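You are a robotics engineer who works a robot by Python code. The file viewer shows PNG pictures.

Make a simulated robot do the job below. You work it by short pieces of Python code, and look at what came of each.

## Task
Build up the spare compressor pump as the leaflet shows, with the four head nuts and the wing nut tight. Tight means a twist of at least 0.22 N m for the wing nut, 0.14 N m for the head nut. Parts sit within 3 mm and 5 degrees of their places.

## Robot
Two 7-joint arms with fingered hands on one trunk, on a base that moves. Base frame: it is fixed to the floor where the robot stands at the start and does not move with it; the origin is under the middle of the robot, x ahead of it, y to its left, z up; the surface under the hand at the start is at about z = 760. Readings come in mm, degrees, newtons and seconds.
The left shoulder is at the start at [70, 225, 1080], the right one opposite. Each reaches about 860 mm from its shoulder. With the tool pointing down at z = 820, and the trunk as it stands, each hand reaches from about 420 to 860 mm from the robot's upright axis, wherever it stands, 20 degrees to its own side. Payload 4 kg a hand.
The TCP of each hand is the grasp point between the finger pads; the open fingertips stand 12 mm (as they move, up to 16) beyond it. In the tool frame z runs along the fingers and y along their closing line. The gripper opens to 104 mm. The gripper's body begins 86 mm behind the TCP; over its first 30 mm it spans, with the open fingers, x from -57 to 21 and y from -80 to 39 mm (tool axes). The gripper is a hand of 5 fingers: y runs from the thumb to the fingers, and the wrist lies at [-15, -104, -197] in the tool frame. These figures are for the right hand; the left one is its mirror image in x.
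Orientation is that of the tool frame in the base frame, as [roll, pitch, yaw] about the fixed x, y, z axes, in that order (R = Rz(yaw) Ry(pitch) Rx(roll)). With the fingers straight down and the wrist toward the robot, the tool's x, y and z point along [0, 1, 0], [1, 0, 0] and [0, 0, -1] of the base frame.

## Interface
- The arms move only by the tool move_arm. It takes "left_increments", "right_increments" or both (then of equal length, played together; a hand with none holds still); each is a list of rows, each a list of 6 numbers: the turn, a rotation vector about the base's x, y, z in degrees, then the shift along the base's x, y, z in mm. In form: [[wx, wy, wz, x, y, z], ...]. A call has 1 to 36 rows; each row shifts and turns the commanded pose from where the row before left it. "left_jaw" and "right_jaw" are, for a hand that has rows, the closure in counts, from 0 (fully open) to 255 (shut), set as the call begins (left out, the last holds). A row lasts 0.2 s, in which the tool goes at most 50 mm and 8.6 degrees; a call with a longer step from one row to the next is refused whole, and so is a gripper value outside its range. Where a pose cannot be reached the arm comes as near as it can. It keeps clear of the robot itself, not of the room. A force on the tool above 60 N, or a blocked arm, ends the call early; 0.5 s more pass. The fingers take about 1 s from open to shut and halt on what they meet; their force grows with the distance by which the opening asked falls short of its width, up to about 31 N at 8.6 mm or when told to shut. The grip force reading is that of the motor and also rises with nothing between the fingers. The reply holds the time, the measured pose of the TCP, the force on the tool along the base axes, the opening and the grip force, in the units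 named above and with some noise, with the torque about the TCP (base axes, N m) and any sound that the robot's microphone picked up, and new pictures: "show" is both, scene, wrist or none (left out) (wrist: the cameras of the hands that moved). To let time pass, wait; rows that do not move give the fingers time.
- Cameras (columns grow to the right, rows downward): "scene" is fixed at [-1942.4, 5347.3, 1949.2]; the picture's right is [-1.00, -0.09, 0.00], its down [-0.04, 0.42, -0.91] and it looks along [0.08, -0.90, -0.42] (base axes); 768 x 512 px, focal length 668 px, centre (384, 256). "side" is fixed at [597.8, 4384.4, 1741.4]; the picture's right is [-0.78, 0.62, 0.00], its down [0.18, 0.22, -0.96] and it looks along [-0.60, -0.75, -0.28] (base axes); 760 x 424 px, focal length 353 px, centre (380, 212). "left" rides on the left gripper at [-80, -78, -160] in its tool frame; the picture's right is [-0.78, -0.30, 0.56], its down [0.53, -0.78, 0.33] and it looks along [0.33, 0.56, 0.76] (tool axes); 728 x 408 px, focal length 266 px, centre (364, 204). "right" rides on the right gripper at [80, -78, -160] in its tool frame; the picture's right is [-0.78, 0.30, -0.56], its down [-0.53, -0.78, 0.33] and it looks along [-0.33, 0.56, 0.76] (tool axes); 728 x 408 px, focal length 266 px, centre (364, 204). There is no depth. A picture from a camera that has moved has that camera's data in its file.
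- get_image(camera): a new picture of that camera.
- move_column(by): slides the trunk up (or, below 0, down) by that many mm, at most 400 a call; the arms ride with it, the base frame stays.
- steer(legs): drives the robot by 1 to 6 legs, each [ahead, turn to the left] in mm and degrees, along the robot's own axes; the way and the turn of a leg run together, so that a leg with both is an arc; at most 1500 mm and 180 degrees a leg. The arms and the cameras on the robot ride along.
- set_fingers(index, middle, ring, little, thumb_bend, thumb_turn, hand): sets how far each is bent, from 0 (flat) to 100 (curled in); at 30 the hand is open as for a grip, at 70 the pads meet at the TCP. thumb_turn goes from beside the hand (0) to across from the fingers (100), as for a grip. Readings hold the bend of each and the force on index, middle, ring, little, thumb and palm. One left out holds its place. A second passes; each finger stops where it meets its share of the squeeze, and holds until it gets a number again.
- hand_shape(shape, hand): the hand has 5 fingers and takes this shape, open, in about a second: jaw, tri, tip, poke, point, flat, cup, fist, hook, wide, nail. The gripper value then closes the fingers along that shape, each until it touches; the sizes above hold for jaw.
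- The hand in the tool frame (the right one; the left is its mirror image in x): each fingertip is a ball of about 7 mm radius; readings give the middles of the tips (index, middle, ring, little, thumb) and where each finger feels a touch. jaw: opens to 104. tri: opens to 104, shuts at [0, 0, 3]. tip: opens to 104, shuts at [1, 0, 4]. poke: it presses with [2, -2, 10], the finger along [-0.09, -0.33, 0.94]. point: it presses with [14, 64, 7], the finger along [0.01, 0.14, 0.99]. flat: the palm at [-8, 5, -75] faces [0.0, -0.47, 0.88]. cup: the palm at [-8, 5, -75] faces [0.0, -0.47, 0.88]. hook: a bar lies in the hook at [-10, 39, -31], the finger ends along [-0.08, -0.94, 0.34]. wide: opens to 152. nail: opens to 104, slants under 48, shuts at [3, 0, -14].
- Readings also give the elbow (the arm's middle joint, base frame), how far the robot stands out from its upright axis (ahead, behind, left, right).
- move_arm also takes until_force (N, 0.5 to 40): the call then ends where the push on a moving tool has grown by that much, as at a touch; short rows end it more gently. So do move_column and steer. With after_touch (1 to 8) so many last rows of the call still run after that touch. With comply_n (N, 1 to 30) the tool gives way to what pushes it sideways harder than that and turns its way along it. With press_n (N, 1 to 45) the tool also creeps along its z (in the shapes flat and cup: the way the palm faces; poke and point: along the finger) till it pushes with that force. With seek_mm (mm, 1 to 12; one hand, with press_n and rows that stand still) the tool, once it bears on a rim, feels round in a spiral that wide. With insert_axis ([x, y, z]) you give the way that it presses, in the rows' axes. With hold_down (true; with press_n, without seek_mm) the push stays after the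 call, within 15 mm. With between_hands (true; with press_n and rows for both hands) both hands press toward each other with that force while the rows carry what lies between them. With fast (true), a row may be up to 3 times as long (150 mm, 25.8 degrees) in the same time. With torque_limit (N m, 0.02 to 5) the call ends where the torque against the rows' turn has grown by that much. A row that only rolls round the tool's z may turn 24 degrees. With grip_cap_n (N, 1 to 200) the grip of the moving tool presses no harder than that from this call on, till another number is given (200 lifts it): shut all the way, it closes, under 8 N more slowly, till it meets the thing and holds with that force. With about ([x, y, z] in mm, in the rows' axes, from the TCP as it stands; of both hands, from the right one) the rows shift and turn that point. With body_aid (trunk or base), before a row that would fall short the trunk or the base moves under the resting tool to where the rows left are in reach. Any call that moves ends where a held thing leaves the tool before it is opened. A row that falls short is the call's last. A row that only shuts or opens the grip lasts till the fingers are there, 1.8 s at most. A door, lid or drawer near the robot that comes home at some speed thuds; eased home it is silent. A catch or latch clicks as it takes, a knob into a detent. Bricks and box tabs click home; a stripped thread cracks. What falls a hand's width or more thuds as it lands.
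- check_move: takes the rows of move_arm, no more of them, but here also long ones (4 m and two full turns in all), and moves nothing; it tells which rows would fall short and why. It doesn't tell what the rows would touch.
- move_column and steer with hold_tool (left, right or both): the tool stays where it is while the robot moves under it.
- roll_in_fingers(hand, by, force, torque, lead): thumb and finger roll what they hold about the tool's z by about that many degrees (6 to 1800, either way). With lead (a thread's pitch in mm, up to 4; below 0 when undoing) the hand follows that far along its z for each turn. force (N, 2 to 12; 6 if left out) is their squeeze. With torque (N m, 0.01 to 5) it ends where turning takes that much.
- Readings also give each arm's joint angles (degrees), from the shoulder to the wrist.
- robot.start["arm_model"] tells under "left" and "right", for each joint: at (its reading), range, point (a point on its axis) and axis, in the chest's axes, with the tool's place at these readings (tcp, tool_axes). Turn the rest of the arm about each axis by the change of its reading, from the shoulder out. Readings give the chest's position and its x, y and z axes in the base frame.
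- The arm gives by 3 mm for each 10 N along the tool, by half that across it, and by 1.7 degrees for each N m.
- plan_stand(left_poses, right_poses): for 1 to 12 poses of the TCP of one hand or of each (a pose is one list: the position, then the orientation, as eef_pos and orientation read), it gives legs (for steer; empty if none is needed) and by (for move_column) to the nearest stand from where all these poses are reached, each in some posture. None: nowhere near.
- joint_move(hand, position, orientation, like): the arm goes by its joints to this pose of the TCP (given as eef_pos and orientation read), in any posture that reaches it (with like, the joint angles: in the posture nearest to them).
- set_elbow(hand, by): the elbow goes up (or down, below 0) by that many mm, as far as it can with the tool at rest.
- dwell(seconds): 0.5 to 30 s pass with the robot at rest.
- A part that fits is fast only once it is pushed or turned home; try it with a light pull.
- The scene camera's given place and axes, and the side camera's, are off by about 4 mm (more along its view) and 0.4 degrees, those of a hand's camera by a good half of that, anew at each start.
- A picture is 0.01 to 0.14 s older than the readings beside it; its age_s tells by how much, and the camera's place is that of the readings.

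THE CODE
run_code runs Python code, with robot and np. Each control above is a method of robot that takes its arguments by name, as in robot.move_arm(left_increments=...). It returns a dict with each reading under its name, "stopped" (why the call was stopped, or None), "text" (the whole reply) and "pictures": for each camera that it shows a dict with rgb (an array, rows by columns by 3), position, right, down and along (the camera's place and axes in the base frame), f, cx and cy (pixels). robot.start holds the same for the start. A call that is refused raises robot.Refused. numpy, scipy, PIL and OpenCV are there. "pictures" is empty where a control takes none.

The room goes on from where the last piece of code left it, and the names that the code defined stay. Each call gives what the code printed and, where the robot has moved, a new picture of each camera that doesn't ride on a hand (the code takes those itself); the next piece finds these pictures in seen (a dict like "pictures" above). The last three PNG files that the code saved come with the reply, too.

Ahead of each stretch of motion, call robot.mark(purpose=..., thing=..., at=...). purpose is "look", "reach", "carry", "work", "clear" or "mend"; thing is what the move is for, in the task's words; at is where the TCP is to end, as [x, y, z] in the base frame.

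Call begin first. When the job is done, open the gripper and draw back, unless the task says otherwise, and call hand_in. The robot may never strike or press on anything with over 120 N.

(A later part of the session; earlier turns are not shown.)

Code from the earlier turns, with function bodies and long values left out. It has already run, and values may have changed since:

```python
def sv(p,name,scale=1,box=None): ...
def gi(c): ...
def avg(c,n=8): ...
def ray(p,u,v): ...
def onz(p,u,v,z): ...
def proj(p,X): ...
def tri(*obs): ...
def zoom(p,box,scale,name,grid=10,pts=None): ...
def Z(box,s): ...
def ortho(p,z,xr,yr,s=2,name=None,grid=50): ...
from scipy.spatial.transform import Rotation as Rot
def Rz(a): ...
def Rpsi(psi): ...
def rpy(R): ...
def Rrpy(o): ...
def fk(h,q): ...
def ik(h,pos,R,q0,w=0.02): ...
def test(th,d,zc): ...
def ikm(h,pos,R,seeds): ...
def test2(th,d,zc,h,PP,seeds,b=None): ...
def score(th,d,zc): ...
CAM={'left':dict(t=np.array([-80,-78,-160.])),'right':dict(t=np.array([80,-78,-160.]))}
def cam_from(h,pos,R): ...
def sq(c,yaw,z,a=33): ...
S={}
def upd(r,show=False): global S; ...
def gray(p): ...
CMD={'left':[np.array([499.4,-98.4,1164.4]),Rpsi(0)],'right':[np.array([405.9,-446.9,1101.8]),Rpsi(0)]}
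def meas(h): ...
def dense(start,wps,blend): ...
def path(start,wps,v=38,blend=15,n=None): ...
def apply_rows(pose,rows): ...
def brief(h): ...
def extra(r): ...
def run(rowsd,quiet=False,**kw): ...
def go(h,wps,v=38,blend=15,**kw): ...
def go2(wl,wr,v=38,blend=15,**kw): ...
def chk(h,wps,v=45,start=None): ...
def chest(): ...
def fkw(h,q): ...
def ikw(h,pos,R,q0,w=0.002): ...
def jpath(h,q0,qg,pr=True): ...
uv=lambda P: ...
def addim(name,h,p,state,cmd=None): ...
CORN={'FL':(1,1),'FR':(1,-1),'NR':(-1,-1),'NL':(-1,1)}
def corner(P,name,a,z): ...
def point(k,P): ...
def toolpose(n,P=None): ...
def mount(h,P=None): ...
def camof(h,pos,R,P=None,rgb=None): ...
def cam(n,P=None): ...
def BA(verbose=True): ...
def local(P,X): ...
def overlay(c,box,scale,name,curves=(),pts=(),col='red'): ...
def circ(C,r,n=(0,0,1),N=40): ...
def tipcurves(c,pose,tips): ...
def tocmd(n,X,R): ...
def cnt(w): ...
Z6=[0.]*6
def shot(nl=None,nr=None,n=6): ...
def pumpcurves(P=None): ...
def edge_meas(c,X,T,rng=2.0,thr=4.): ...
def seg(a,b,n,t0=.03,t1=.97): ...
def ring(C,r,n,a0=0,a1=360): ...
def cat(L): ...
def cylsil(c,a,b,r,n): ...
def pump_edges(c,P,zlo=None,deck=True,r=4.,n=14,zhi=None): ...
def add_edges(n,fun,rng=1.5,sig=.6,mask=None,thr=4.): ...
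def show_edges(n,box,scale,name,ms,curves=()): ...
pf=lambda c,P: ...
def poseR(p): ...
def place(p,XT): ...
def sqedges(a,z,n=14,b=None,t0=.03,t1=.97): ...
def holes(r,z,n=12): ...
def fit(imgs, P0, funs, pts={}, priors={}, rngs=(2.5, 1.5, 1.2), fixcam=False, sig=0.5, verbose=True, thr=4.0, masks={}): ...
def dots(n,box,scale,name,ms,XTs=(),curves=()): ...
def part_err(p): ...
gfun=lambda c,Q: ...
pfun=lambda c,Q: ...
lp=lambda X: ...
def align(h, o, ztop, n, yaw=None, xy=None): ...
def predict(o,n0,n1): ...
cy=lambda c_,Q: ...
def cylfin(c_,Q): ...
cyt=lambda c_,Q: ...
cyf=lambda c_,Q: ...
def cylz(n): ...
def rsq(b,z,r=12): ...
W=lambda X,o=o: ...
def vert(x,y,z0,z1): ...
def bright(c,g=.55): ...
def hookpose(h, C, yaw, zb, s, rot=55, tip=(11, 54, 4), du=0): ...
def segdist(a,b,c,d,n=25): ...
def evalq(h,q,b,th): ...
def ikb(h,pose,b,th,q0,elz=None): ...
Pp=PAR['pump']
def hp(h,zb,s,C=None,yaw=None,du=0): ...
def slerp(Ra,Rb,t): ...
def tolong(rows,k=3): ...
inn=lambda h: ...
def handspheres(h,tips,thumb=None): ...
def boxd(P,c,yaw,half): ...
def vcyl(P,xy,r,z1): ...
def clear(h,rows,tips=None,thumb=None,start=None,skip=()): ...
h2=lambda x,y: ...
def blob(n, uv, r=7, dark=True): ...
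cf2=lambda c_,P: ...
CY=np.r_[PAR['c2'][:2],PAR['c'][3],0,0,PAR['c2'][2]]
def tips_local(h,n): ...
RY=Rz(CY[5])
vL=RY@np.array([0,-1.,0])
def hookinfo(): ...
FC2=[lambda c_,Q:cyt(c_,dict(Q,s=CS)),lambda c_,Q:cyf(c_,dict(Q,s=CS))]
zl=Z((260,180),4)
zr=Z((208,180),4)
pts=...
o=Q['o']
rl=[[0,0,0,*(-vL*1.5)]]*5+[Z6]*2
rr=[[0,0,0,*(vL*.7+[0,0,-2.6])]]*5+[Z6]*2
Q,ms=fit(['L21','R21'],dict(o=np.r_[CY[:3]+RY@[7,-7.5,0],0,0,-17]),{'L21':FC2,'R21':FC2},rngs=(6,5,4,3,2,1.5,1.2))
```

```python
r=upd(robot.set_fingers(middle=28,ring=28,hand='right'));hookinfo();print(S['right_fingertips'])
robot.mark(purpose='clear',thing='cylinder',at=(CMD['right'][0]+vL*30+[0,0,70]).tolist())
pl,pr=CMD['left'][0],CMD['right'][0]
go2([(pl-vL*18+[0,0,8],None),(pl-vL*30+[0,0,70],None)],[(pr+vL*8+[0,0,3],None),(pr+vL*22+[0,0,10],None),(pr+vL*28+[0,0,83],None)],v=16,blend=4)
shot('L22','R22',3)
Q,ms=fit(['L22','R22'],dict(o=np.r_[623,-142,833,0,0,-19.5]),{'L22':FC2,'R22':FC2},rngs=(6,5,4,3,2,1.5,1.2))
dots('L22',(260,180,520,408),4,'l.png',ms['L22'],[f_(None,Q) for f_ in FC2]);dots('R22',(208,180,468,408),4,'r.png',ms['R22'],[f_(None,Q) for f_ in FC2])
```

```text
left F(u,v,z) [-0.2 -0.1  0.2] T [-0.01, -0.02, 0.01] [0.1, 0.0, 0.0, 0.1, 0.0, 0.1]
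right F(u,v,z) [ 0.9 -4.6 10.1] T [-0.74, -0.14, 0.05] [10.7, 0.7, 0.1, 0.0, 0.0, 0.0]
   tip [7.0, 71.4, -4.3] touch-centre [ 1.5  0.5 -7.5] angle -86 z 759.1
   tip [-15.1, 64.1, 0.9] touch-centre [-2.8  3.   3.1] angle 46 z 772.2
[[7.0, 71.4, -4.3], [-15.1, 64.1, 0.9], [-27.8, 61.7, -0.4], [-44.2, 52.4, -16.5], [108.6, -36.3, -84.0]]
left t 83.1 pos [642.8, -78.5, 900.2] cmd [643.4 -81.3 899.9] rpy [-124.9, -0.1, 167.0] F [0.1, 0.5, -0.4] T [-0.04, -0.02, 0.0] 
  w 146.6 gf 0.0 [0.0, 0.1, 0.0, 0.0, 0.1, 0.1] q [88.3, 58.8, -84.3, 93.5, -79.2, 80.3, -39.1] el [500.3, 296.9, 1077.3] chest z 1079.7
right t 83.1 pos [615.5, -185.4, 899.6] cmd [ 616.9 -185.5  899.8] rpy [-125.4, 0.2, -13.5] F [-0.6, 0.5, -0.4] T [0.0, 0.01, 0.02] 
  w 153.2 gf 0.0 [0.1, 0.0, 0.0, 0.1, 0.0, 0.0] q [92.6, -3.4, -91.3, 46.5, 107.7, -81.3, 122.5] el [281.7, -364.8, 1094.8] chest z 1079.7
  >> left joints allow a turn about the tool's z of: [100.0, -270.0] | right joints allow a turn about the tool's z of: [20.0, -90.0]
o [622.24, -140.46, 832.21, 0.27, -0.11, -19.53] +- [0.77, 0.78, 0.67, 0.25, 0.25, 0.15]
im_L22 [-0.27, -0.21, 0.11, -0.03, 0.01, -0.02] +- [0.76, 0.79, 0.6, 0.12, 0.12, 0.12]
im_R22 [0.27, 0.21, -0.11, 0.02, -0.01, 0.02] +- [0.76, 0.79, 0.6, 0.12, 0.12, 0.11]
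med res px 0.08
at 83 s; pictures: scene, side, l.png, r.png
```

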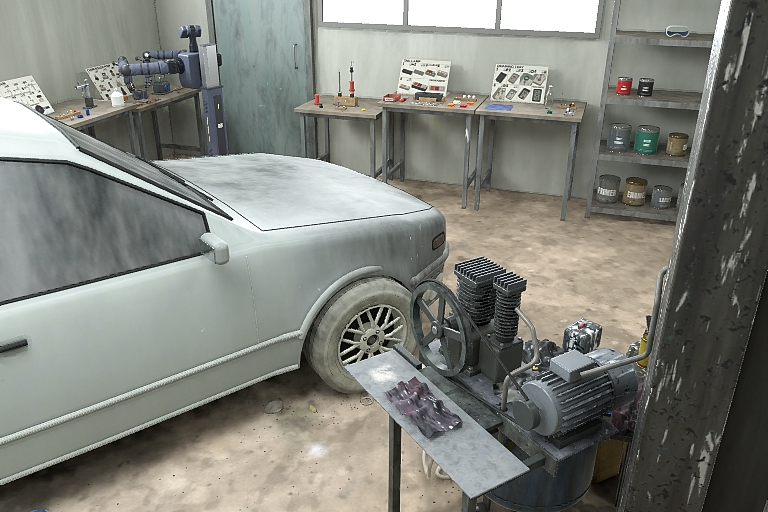

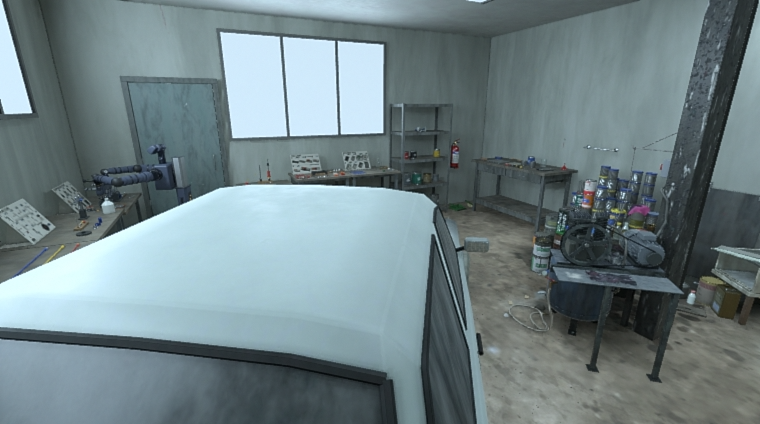

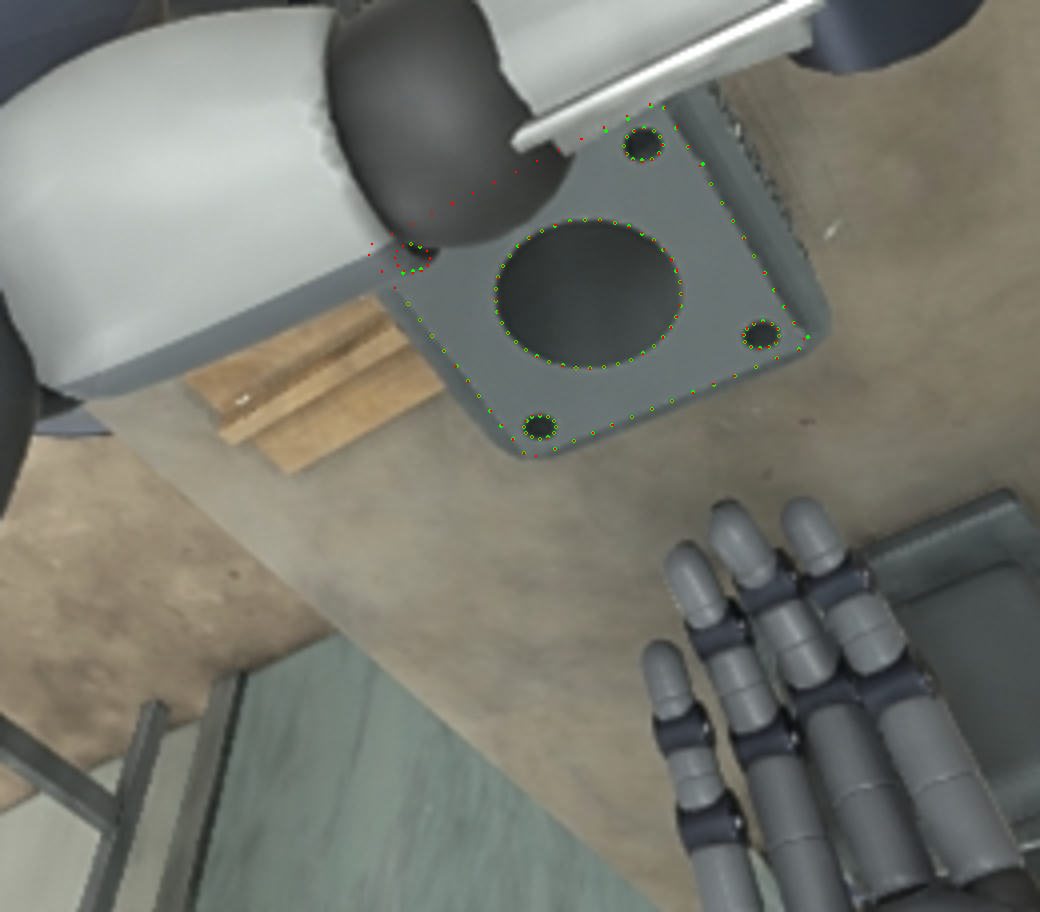

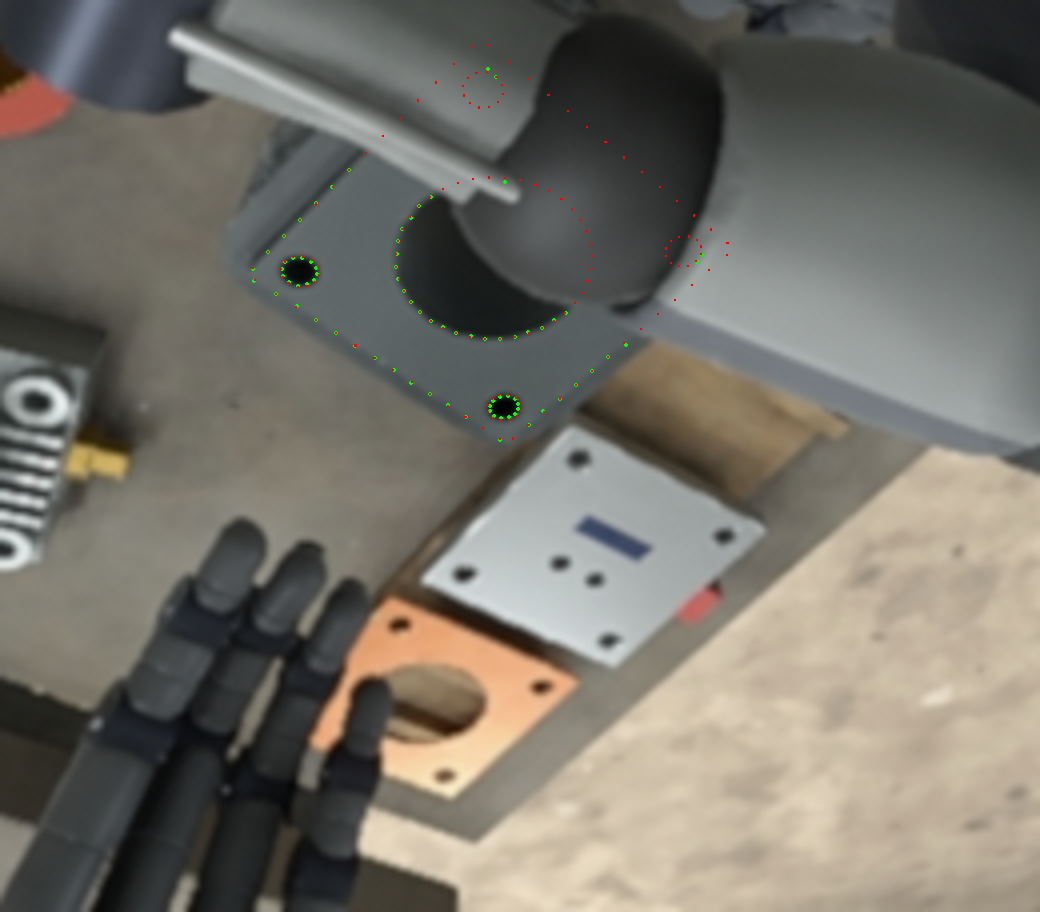

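```python
CY=np.r_[Q['o'][:2],832.6,0,0,Q['o'][5]]
def palmpose(h,C,yaw,zp,s,du=-18,gam=12,roll=8,toe=0):
    # palm centre at distance s from the cylinder axis, height zp, du ahead of it; fingers forward and gam down; roll>0: lower edge inward; toe>0: fingers inward
    sg=1 if h=='left' else -1
    f=np.array([1.,0,0]);n=np.array([0,-sg,0.])
    y=.883*f-.47*n;zz=.47*f+.883*n;y/=np.linalg.norm(y);zz/=np.linalg.norm(zz);R=np.stack([np.cross(y,zz),y,zz],1)
    R=Rz(yaw)@Rz(-sg*toe)@Rot.from_euler('x',-sg*roll,degrees=True).as_matrix()@Rot.from_euler('y',gam,degrees=True).as_matrix()@R
    B=np.r_[C[:2],zp]+Rz(yaw)@[du,sg*s,0]
    return B-R@np.array([sg*8,5,-75.]),R
b=np.array(S['chest position'])
for h in CAM:
    pz=palmpose(h,CY,CY[5],836,54);print(h,pz[0],'normal',pz[1]@[0,-.47,.883],'x',pz[1][:,0],'turn',np.linalg.norm(Rot.from_matrix(pz[1]@CMD[h][1].T).as_rotvec(degrees=True)))
    q=np.array(S[h+'_joint angles'])
    for t in (.25,.5,.75):
        q,e,mg=ikb(h,(CMD[h][0]+(pz[0]-CMD[h][0])*t,slerp(CMD[h][1],pz[1],t)),b,-30,q);print('   ',np.round(q),round(e,1))
    for nm,C,yaw,zp in (('pick',CY,CY[5],836),('up',CY,CY[5],1065),('hover',Pp,-13.6,1065),('seat',Pp,-13.6,932)):
        q,e,mg=ikb(h,palmpose(h,C,yaw,zp,54),b,-30,q);pts,dmin=evalq(h,q,b,-30)
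        print(h[0],nm.ljust(6),np.round(q),'e %.1f mg %.0f'%(e,mg),'elbow',np.round(pts[3]),'wrist',np.round(pts[5]),'stud %.0f'%dmin)
    c_=camof(h,*palmpose(h,Pp,-13.6,1065,54))
    print('cam',c_['position'],'stud tops',np.round(proj(c_,[corner(Pp,k,33,977) for k in CORN])).tolist(),'bases',np.round(proj(c_,[corner(Pp,k,33,856) for k in CORN])).tolist(),'cyl top',np.round(proj(c_,[corner(Pp,k,33,1062) for k in CORN])).tolist())
pre={h:palmpose(h,CY,CY[5],880,85) for h in CAM}
rows={}
for h in CAM:
    rows[h]=tolong(path(CMD[h],[pre[h]],n=14),2);pose=pre[h]
    for w in [palmpose(h,CY,CY[5],836,54),palmpose(h,CY,CY[5],1065,54),palmpose(h,Pp,-13.6,1065,54),palmpose(h,Pp,-13.6,932,54)]:
        rows[h].append([*Rot.from_matrix(w[1]@pose[1].T).as_rotvec(degrees=True),*(w[0]-pose[0])]);pose=w
print(robot.check_move(left_increments=rows['left'],right_increments=rows['right'])['text'])
```

```text
left [ 630.7 -158.   846.9] normal [-0.3 -0.9  0.1] x [-0.2 -0.1 -1. ] turn 79.34745354922018
    [ 79.  64. -80. 108. -99.  63. -33.] 0.0
    [  61.   66.  -70.  117. -129.   50.  -23.] 0.0
    [   9.   26.   -8.  118. -153.   57.  -66.] 0.0
l pick   [   2.    4.    4.  111. -143.   35. -108.] e 0.0 mg 21 elbow [239. 158. 751.] wrist [500.  23. 853.] stud 394
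l up     [  31.   30.  -10.  126. -154.   64.  -60.] e 0.0 mg 10 elbow [426. 209. 844.] wrist [ 500.   23. 1082.] stud 408
l hover  [ 115.    6. -119.   96. -158.   66.   38.] e 0.0 mg 6 elbow [ 473.   15. 1210.] wrist [ 406. -260. 1082.] stud 191
l seat   [ 111.   -9. -141.   91. -164.   68.   64.] e 0.0 mg 0 elbow [ 439.  -55. 1180.] wrist [ 406. -260.  949.] stud 159
cam [ 460.2 -282.8 1170. ] stud tops [[246.0, 228.0], [296.0, 272.0], [266.0, 341.0], [198.0, 296.0]] bases [[173.0, 260.0], [221.0, 294.0], [184.0, 353.0], [120.0, 320.0]] cyl top [[322.0, 195.0], [369.0, 251.0], [354.0, 329.0], [287.0, 270.0]]
right [ 639.8 -132.2  846.9] normal [0.3 0.9 0.1] x [ 0.2 -0.2  1. ] turn 79.45694888843289
    [ 80.   6. -78.  72.  77. -70. 136.] 0.0
    [ 54.   3. -54.  86.  36. -70. 131.] 0.0
    [ 38.  -0. -49.  90.  12. -52. 126.] 0.0
r pick   [ 25.  -5. -45.  84. -10. -25. 126.] e 0.0 mg 18 elbow [ 132. -275.  790.] wrist [ 424. -190.  853.] stud 204
r up     [ 53.  -4. -48.  98.   6. -57. 134.] e 0.0 mg 19 elbow [ 229. -342.  894.] wrist [ 424. -190. 1082.] stud 211
r hover  [ 47.  26. -22.  99.  62. -49.  91.] e 0.0 mg 45 elbow [ 108. -474.  890.] wrist [ 353. -480. 1082.] stud 191
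r seat   [ 34.  27. -26.  94.  69. -34.  75.] e 0.0 mg 50 elbow [  62. -452.  843.] wrist [ 353. -480.  949.] stud 159
cam [ 418.4 -484.6 1167.5] stud tops [[435.0, 276.0], [486.0, 230.0], [538.0, 302.0], [466.0, 348.0]] bases [[511.0, 296.0], [560.0, 262.0], [617.0, 323.0], [550.0, 357.0]] cyl top [[359.0, 255.0], [408.0, 197.0], [445.0, 276.0], [375.0, 337.0]]
left hand would fall short: row 10, 11 (row 10: joint 5 at its end (1 is at the shoulder); short by 230.0 mm and 5.0 degrees; another posture of the arm reaches the last pose; with body_aid the robot looks for a place from which the rows are in reach)
left fingertips at the last pose, as now bent (base frame): [[606.0, -416.0, 936.0], [602.0, -417.0, 919.0], [598.0, -415.0, 904.0], [587.0, -401.0, 887.0], [525.0, -342.0, 1054.0]]
right fingertips at the last pose, as now bent (base frame): [[611.0, -449.0, 930.0], [607.0, -436.0, 916.0], [601.0, -435.0, 900.0], [580.0, -438.0, 887.0], [498.0, -461.0, 1054.0]]
at 83 s; pictures: scene, side
```

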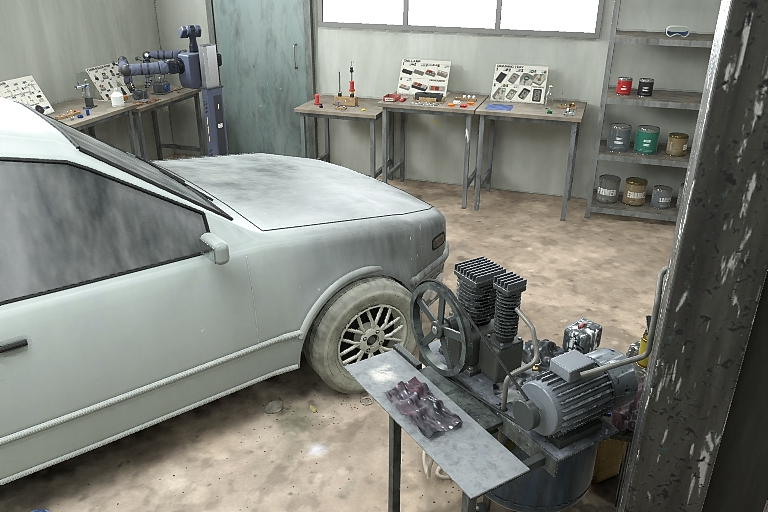

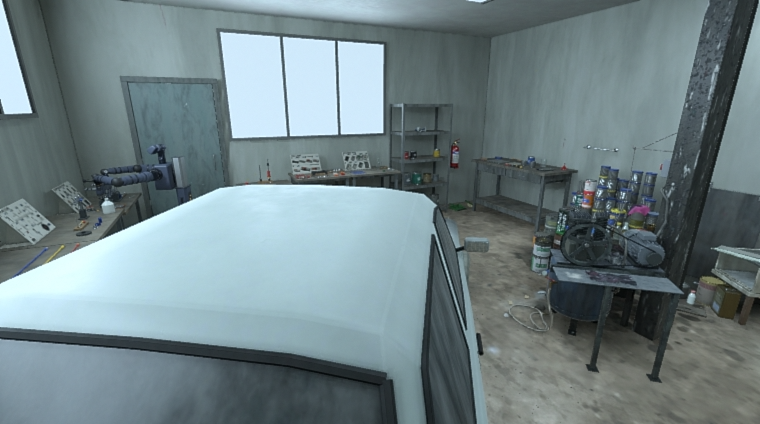

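```python
robot.mark(purpose='mend',thing='cylinder: stiff hands for a two-hand lift',at=CMD['right'][0].tolist())
for h in ('left','right'):
    r=upd(robot.hand_shape(shape='fist',hand=h));extra(r)
r=upd(robot.dwell(seconds=.5))
for h in CAM: print(h,S[h+'_fingertips'],S[h+'_bend'],S[h+'_finger forces'])
shot('L23','R23',3)
for n,nm in (('L23','l.png'),('R23','r.png')):
    overlay(bright(cam(n),.75),(0,0,728,408),2,nm,tipcurves(cam(n),toolpose('L23'),S['left_fingertips'])+tipcurves(cam(n),toolpose('R23'),S['right_fingertips']))
```

```text
left [[-6.4, -4.5, -57.9], [9.8, -6.6, -56.9], [23.8, -10.0, -62.0], [37.4, -9.7, -66.4], [-19.7, 18.9, -18.5]] [100.0, 100.0, 100.0, 100.0, 85.0, 85.0] [0.0, 0.0, 0.0, 0.0, 0.0, 0.0]
right [[5.3, -5.6, -58.3], [-10.7, -8.5, -57.0], [-24.5, -10.1, -62.3], [-35.8, -10.5, -65.6], [19.1, 17.7, -19.4]] [100.0, 100.0, 100.0, 99.0, 85.0, 84.0] [0.1, 0.0, 0.0, 0.0, 0.0, 0.0]
at 87 s; pictures: scene, side, l.png, r.png
```

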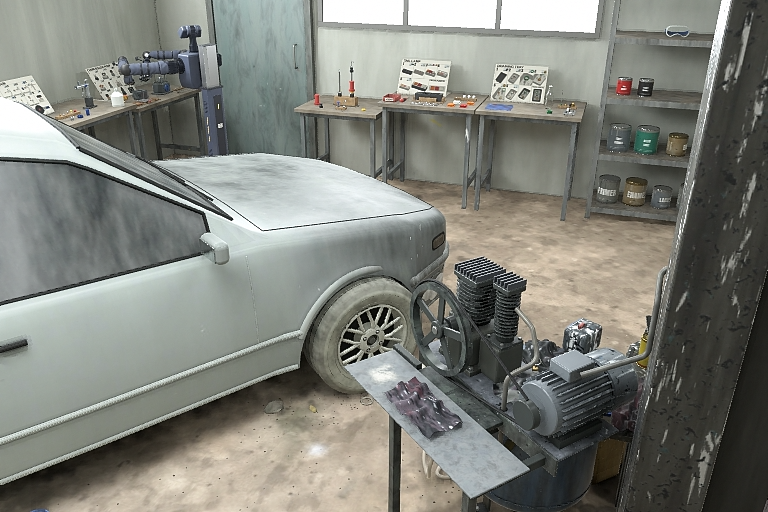

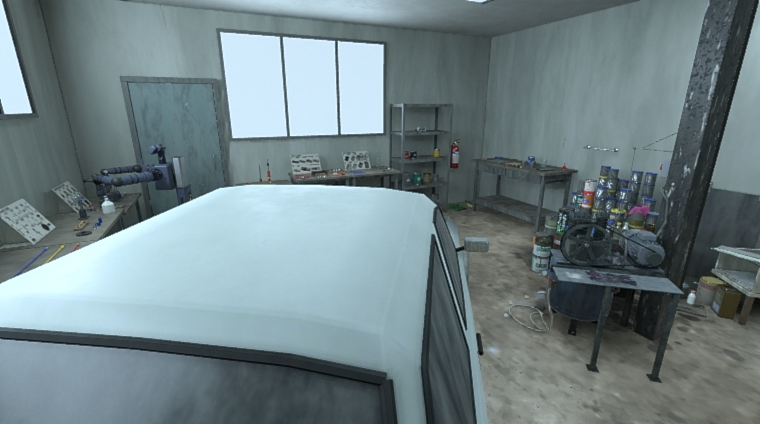

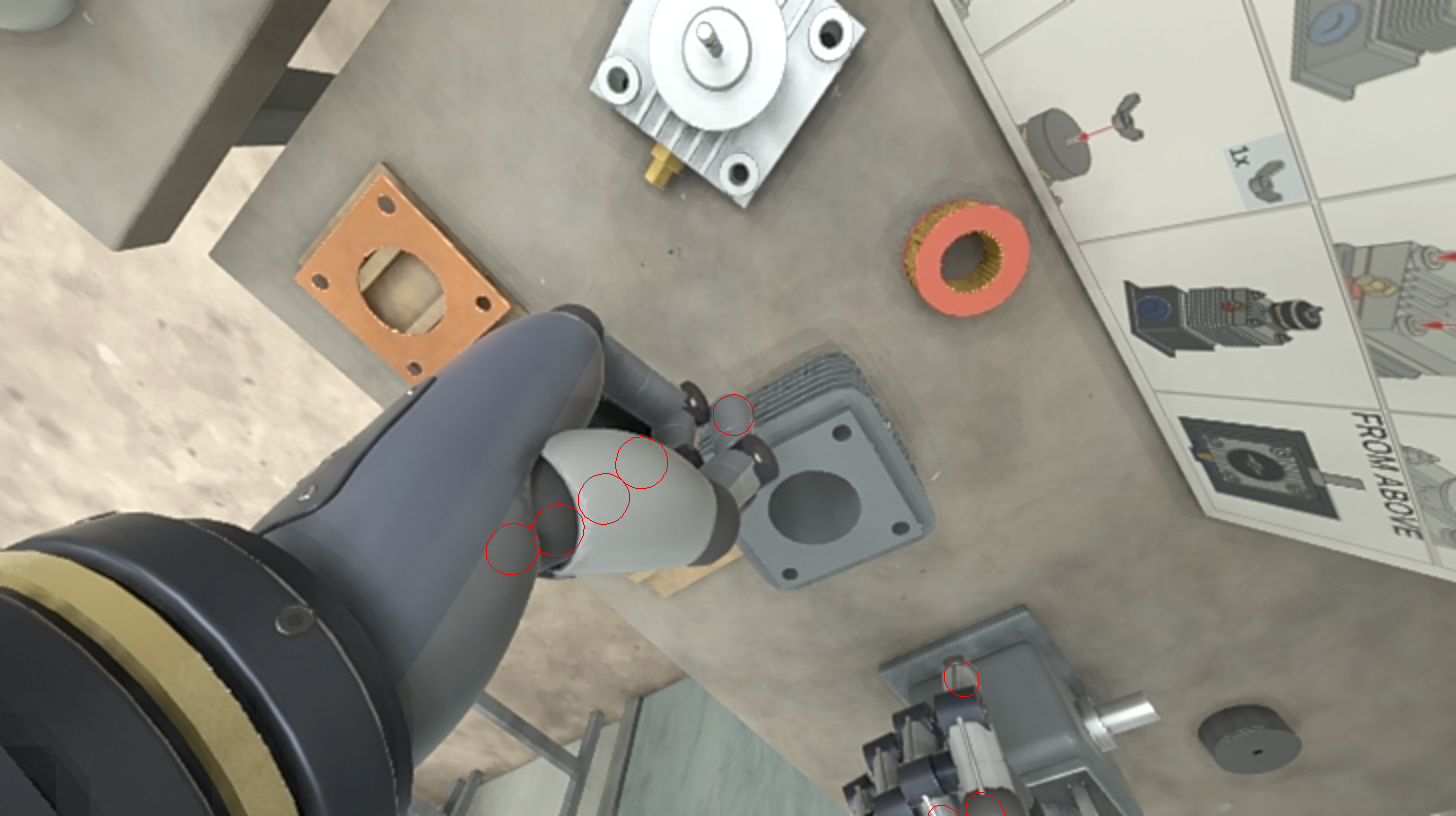

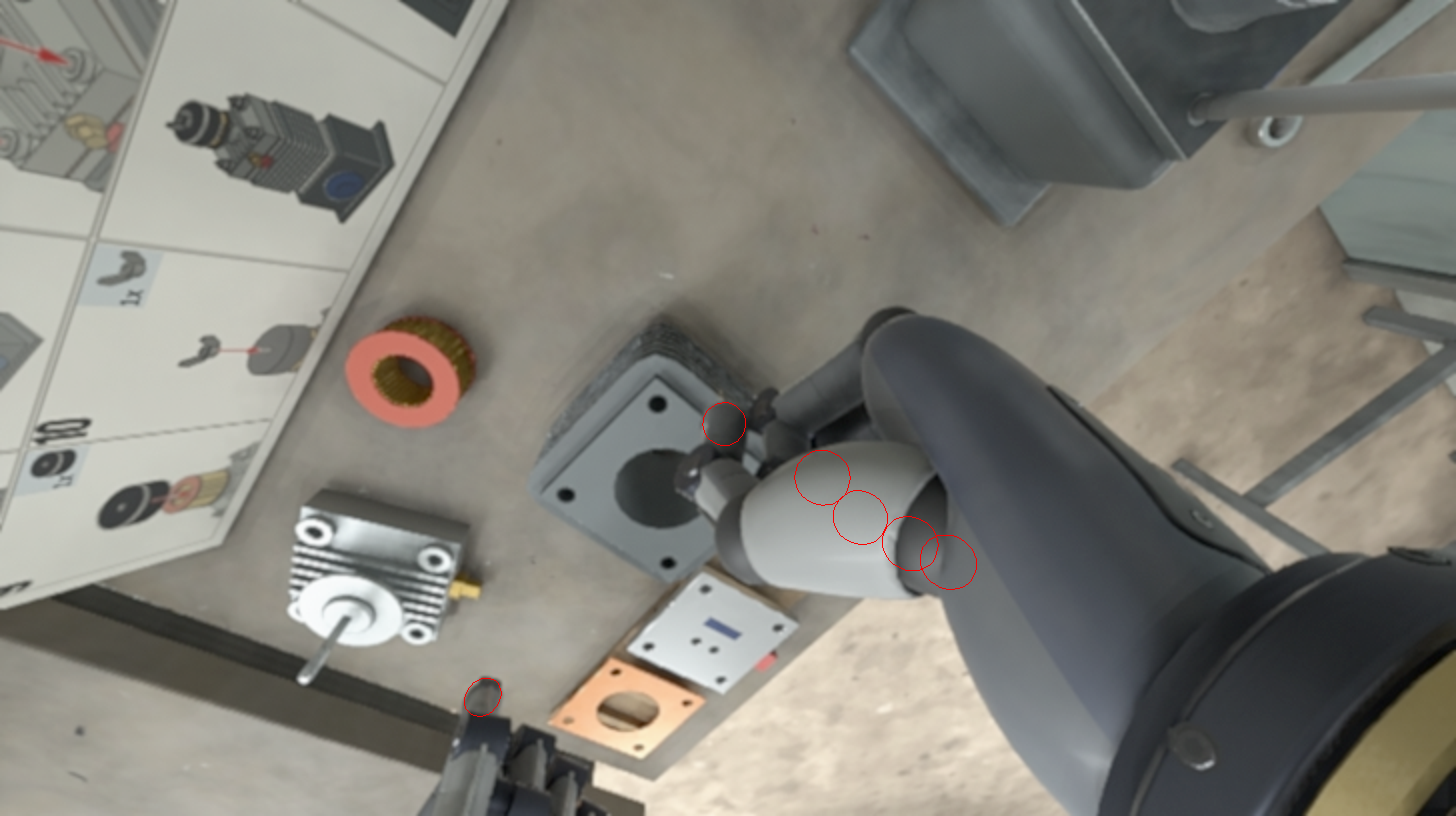

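```python
for h in ('left','right'):
    r=upd(robot.hand_shape(shape='hook',hand=h));extra(r)
for h in CAM: print(h,S[h+'_fingertips'],S[h+'_bend'],S[h+'_finger forces'])
shot('L24','R24',2)
for n,nm in (('L24','l.png'),('R24','r.png')):
    overlay(bright(cam(n),.75),(0,0,728,408),2,nm,tipcurves(cam(n),toolpose('L24'),S['left_fingertips'])+tipcurves(cam(n),toolpose('R24'),S['right_fingertips']))
```

```text
left [[-7.8, 33.8, -16.1], [10.5, 36.4, -10.1], [27.6, 30.8, -15.9], [46.6, 20.9, -29.9], [-48.6, 49.3, -41.3]] [59.0, 52.0, 58.0, 68.0, 75.0, 14.0] [0.0, 0.0, 0.0, 0.0, 0.0, 0.0]
right [[8.2, 35.2, -14.7], [-11.4, 39.8, -7.3], [-28.2, 33.1, -13.2], [-46.9, 25.8, -28.1], [48.2, 49.5, -43.7]] [57.0, 49.0, 56.0, 61.0, 76.0, 17.0] [0.0, 0.0, 0.0, 0.0, 0.1, 0.0]
at 90 s; pictures: scene, side, l.png, r.png
```

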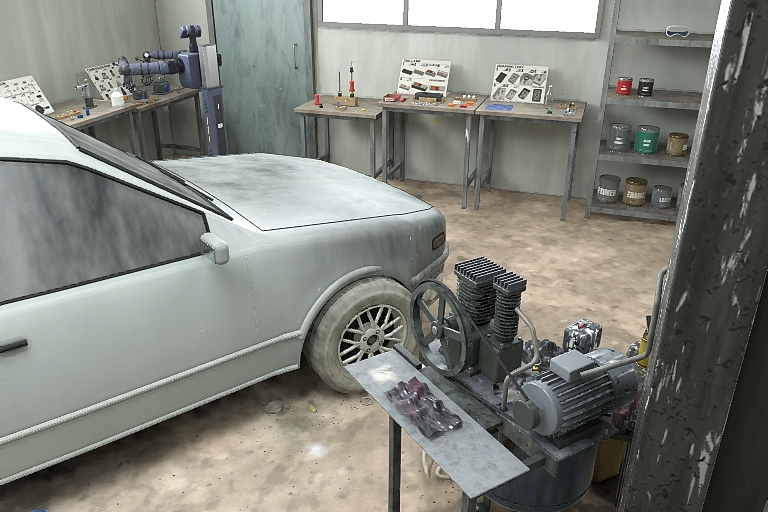

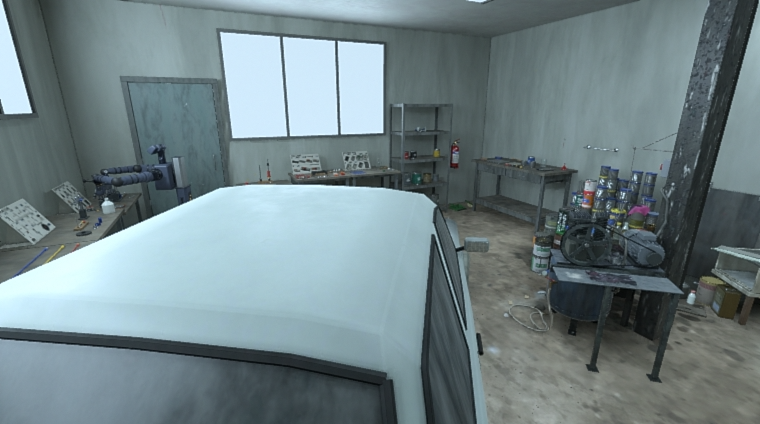

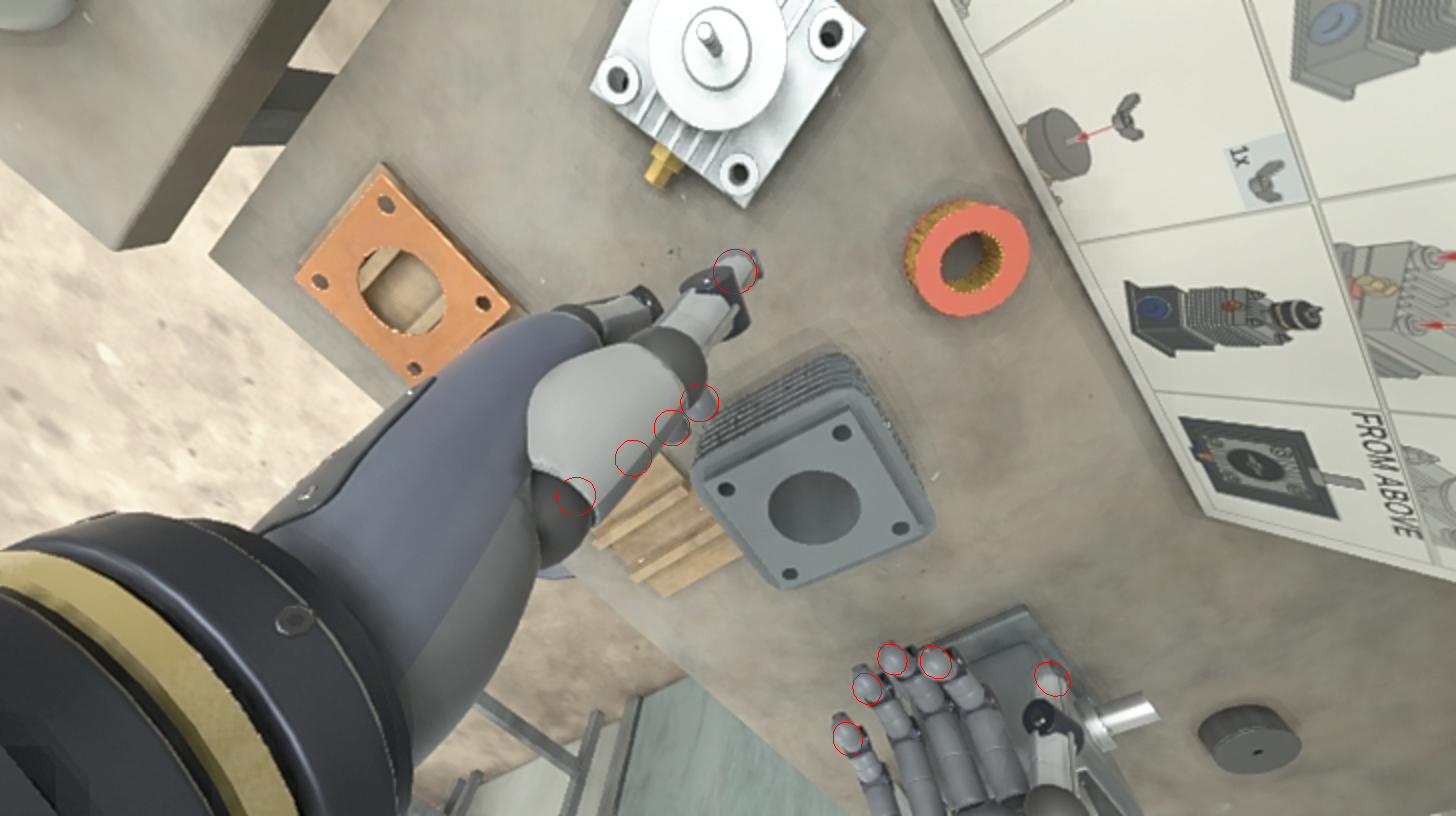

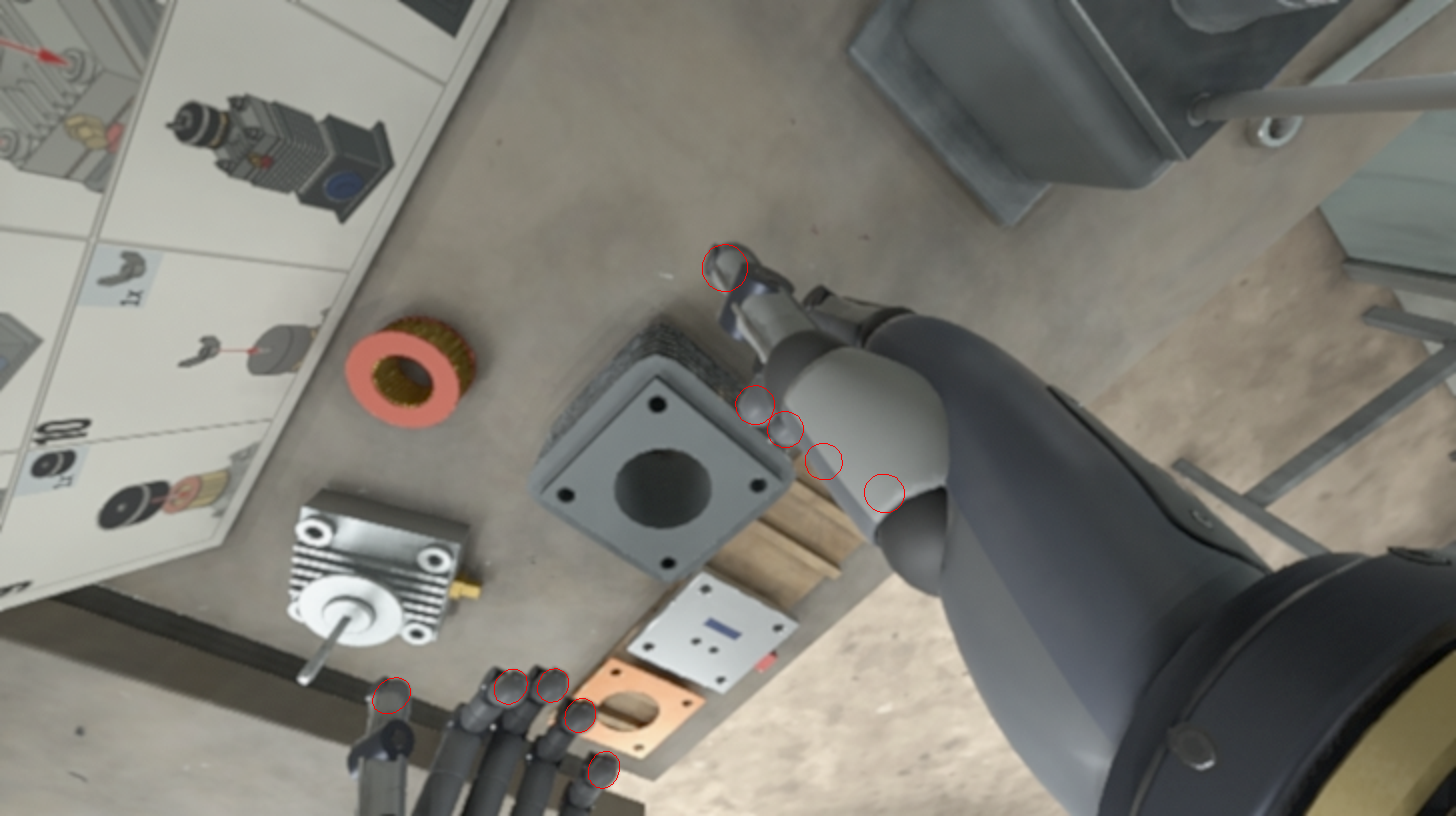

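```python
import inspect
shot('L25','R25',6)
def cylcurves(C,yaw,z0=761):
    L=[]
    for a,z in [(52,z0+12.8),(52,z0+64),(42,z0+71.6)]:
        L.append(np.array([[*(np.array(C[:2])+Rz(yaw)[:2,:2]@[sx*a,sy*a]),z] for sx,sy in [(1,1),(1,-1),(-1,-1),(-1,1),(1,1)]]))
    return L
print(CY,FC2)
for n,h in (('L25','left'),('R25','right')):
    c=cam(n);overlay(c,(0,0,728,408),2,n+'.png',cylcurves(CY,-19.5)+[(x,'yellow') for x in tipcurves(c,toolpose(n),S[h+'_fingertips'])])
r=robot.dwell(seconds=0.5) if False else None
g=robot.get_image(camera='side')
print(g.keys())
for h in CAM: print(g.get(h+'_fingertips'),g.get(h+'_bend'),g.get('time'))
```

```text
[ 622.2 -140.5  832.6    0.     0.   -19.5] [<function <lambda> at 0x7f23e019e700>, <function <lambda> at 0x7f23e01b18a0>]
dict_keys(['stopped', 'text', 'taken', 'pictures'])
None None None
None None None
at 90 s; pictures: L25.png, R25.png
```

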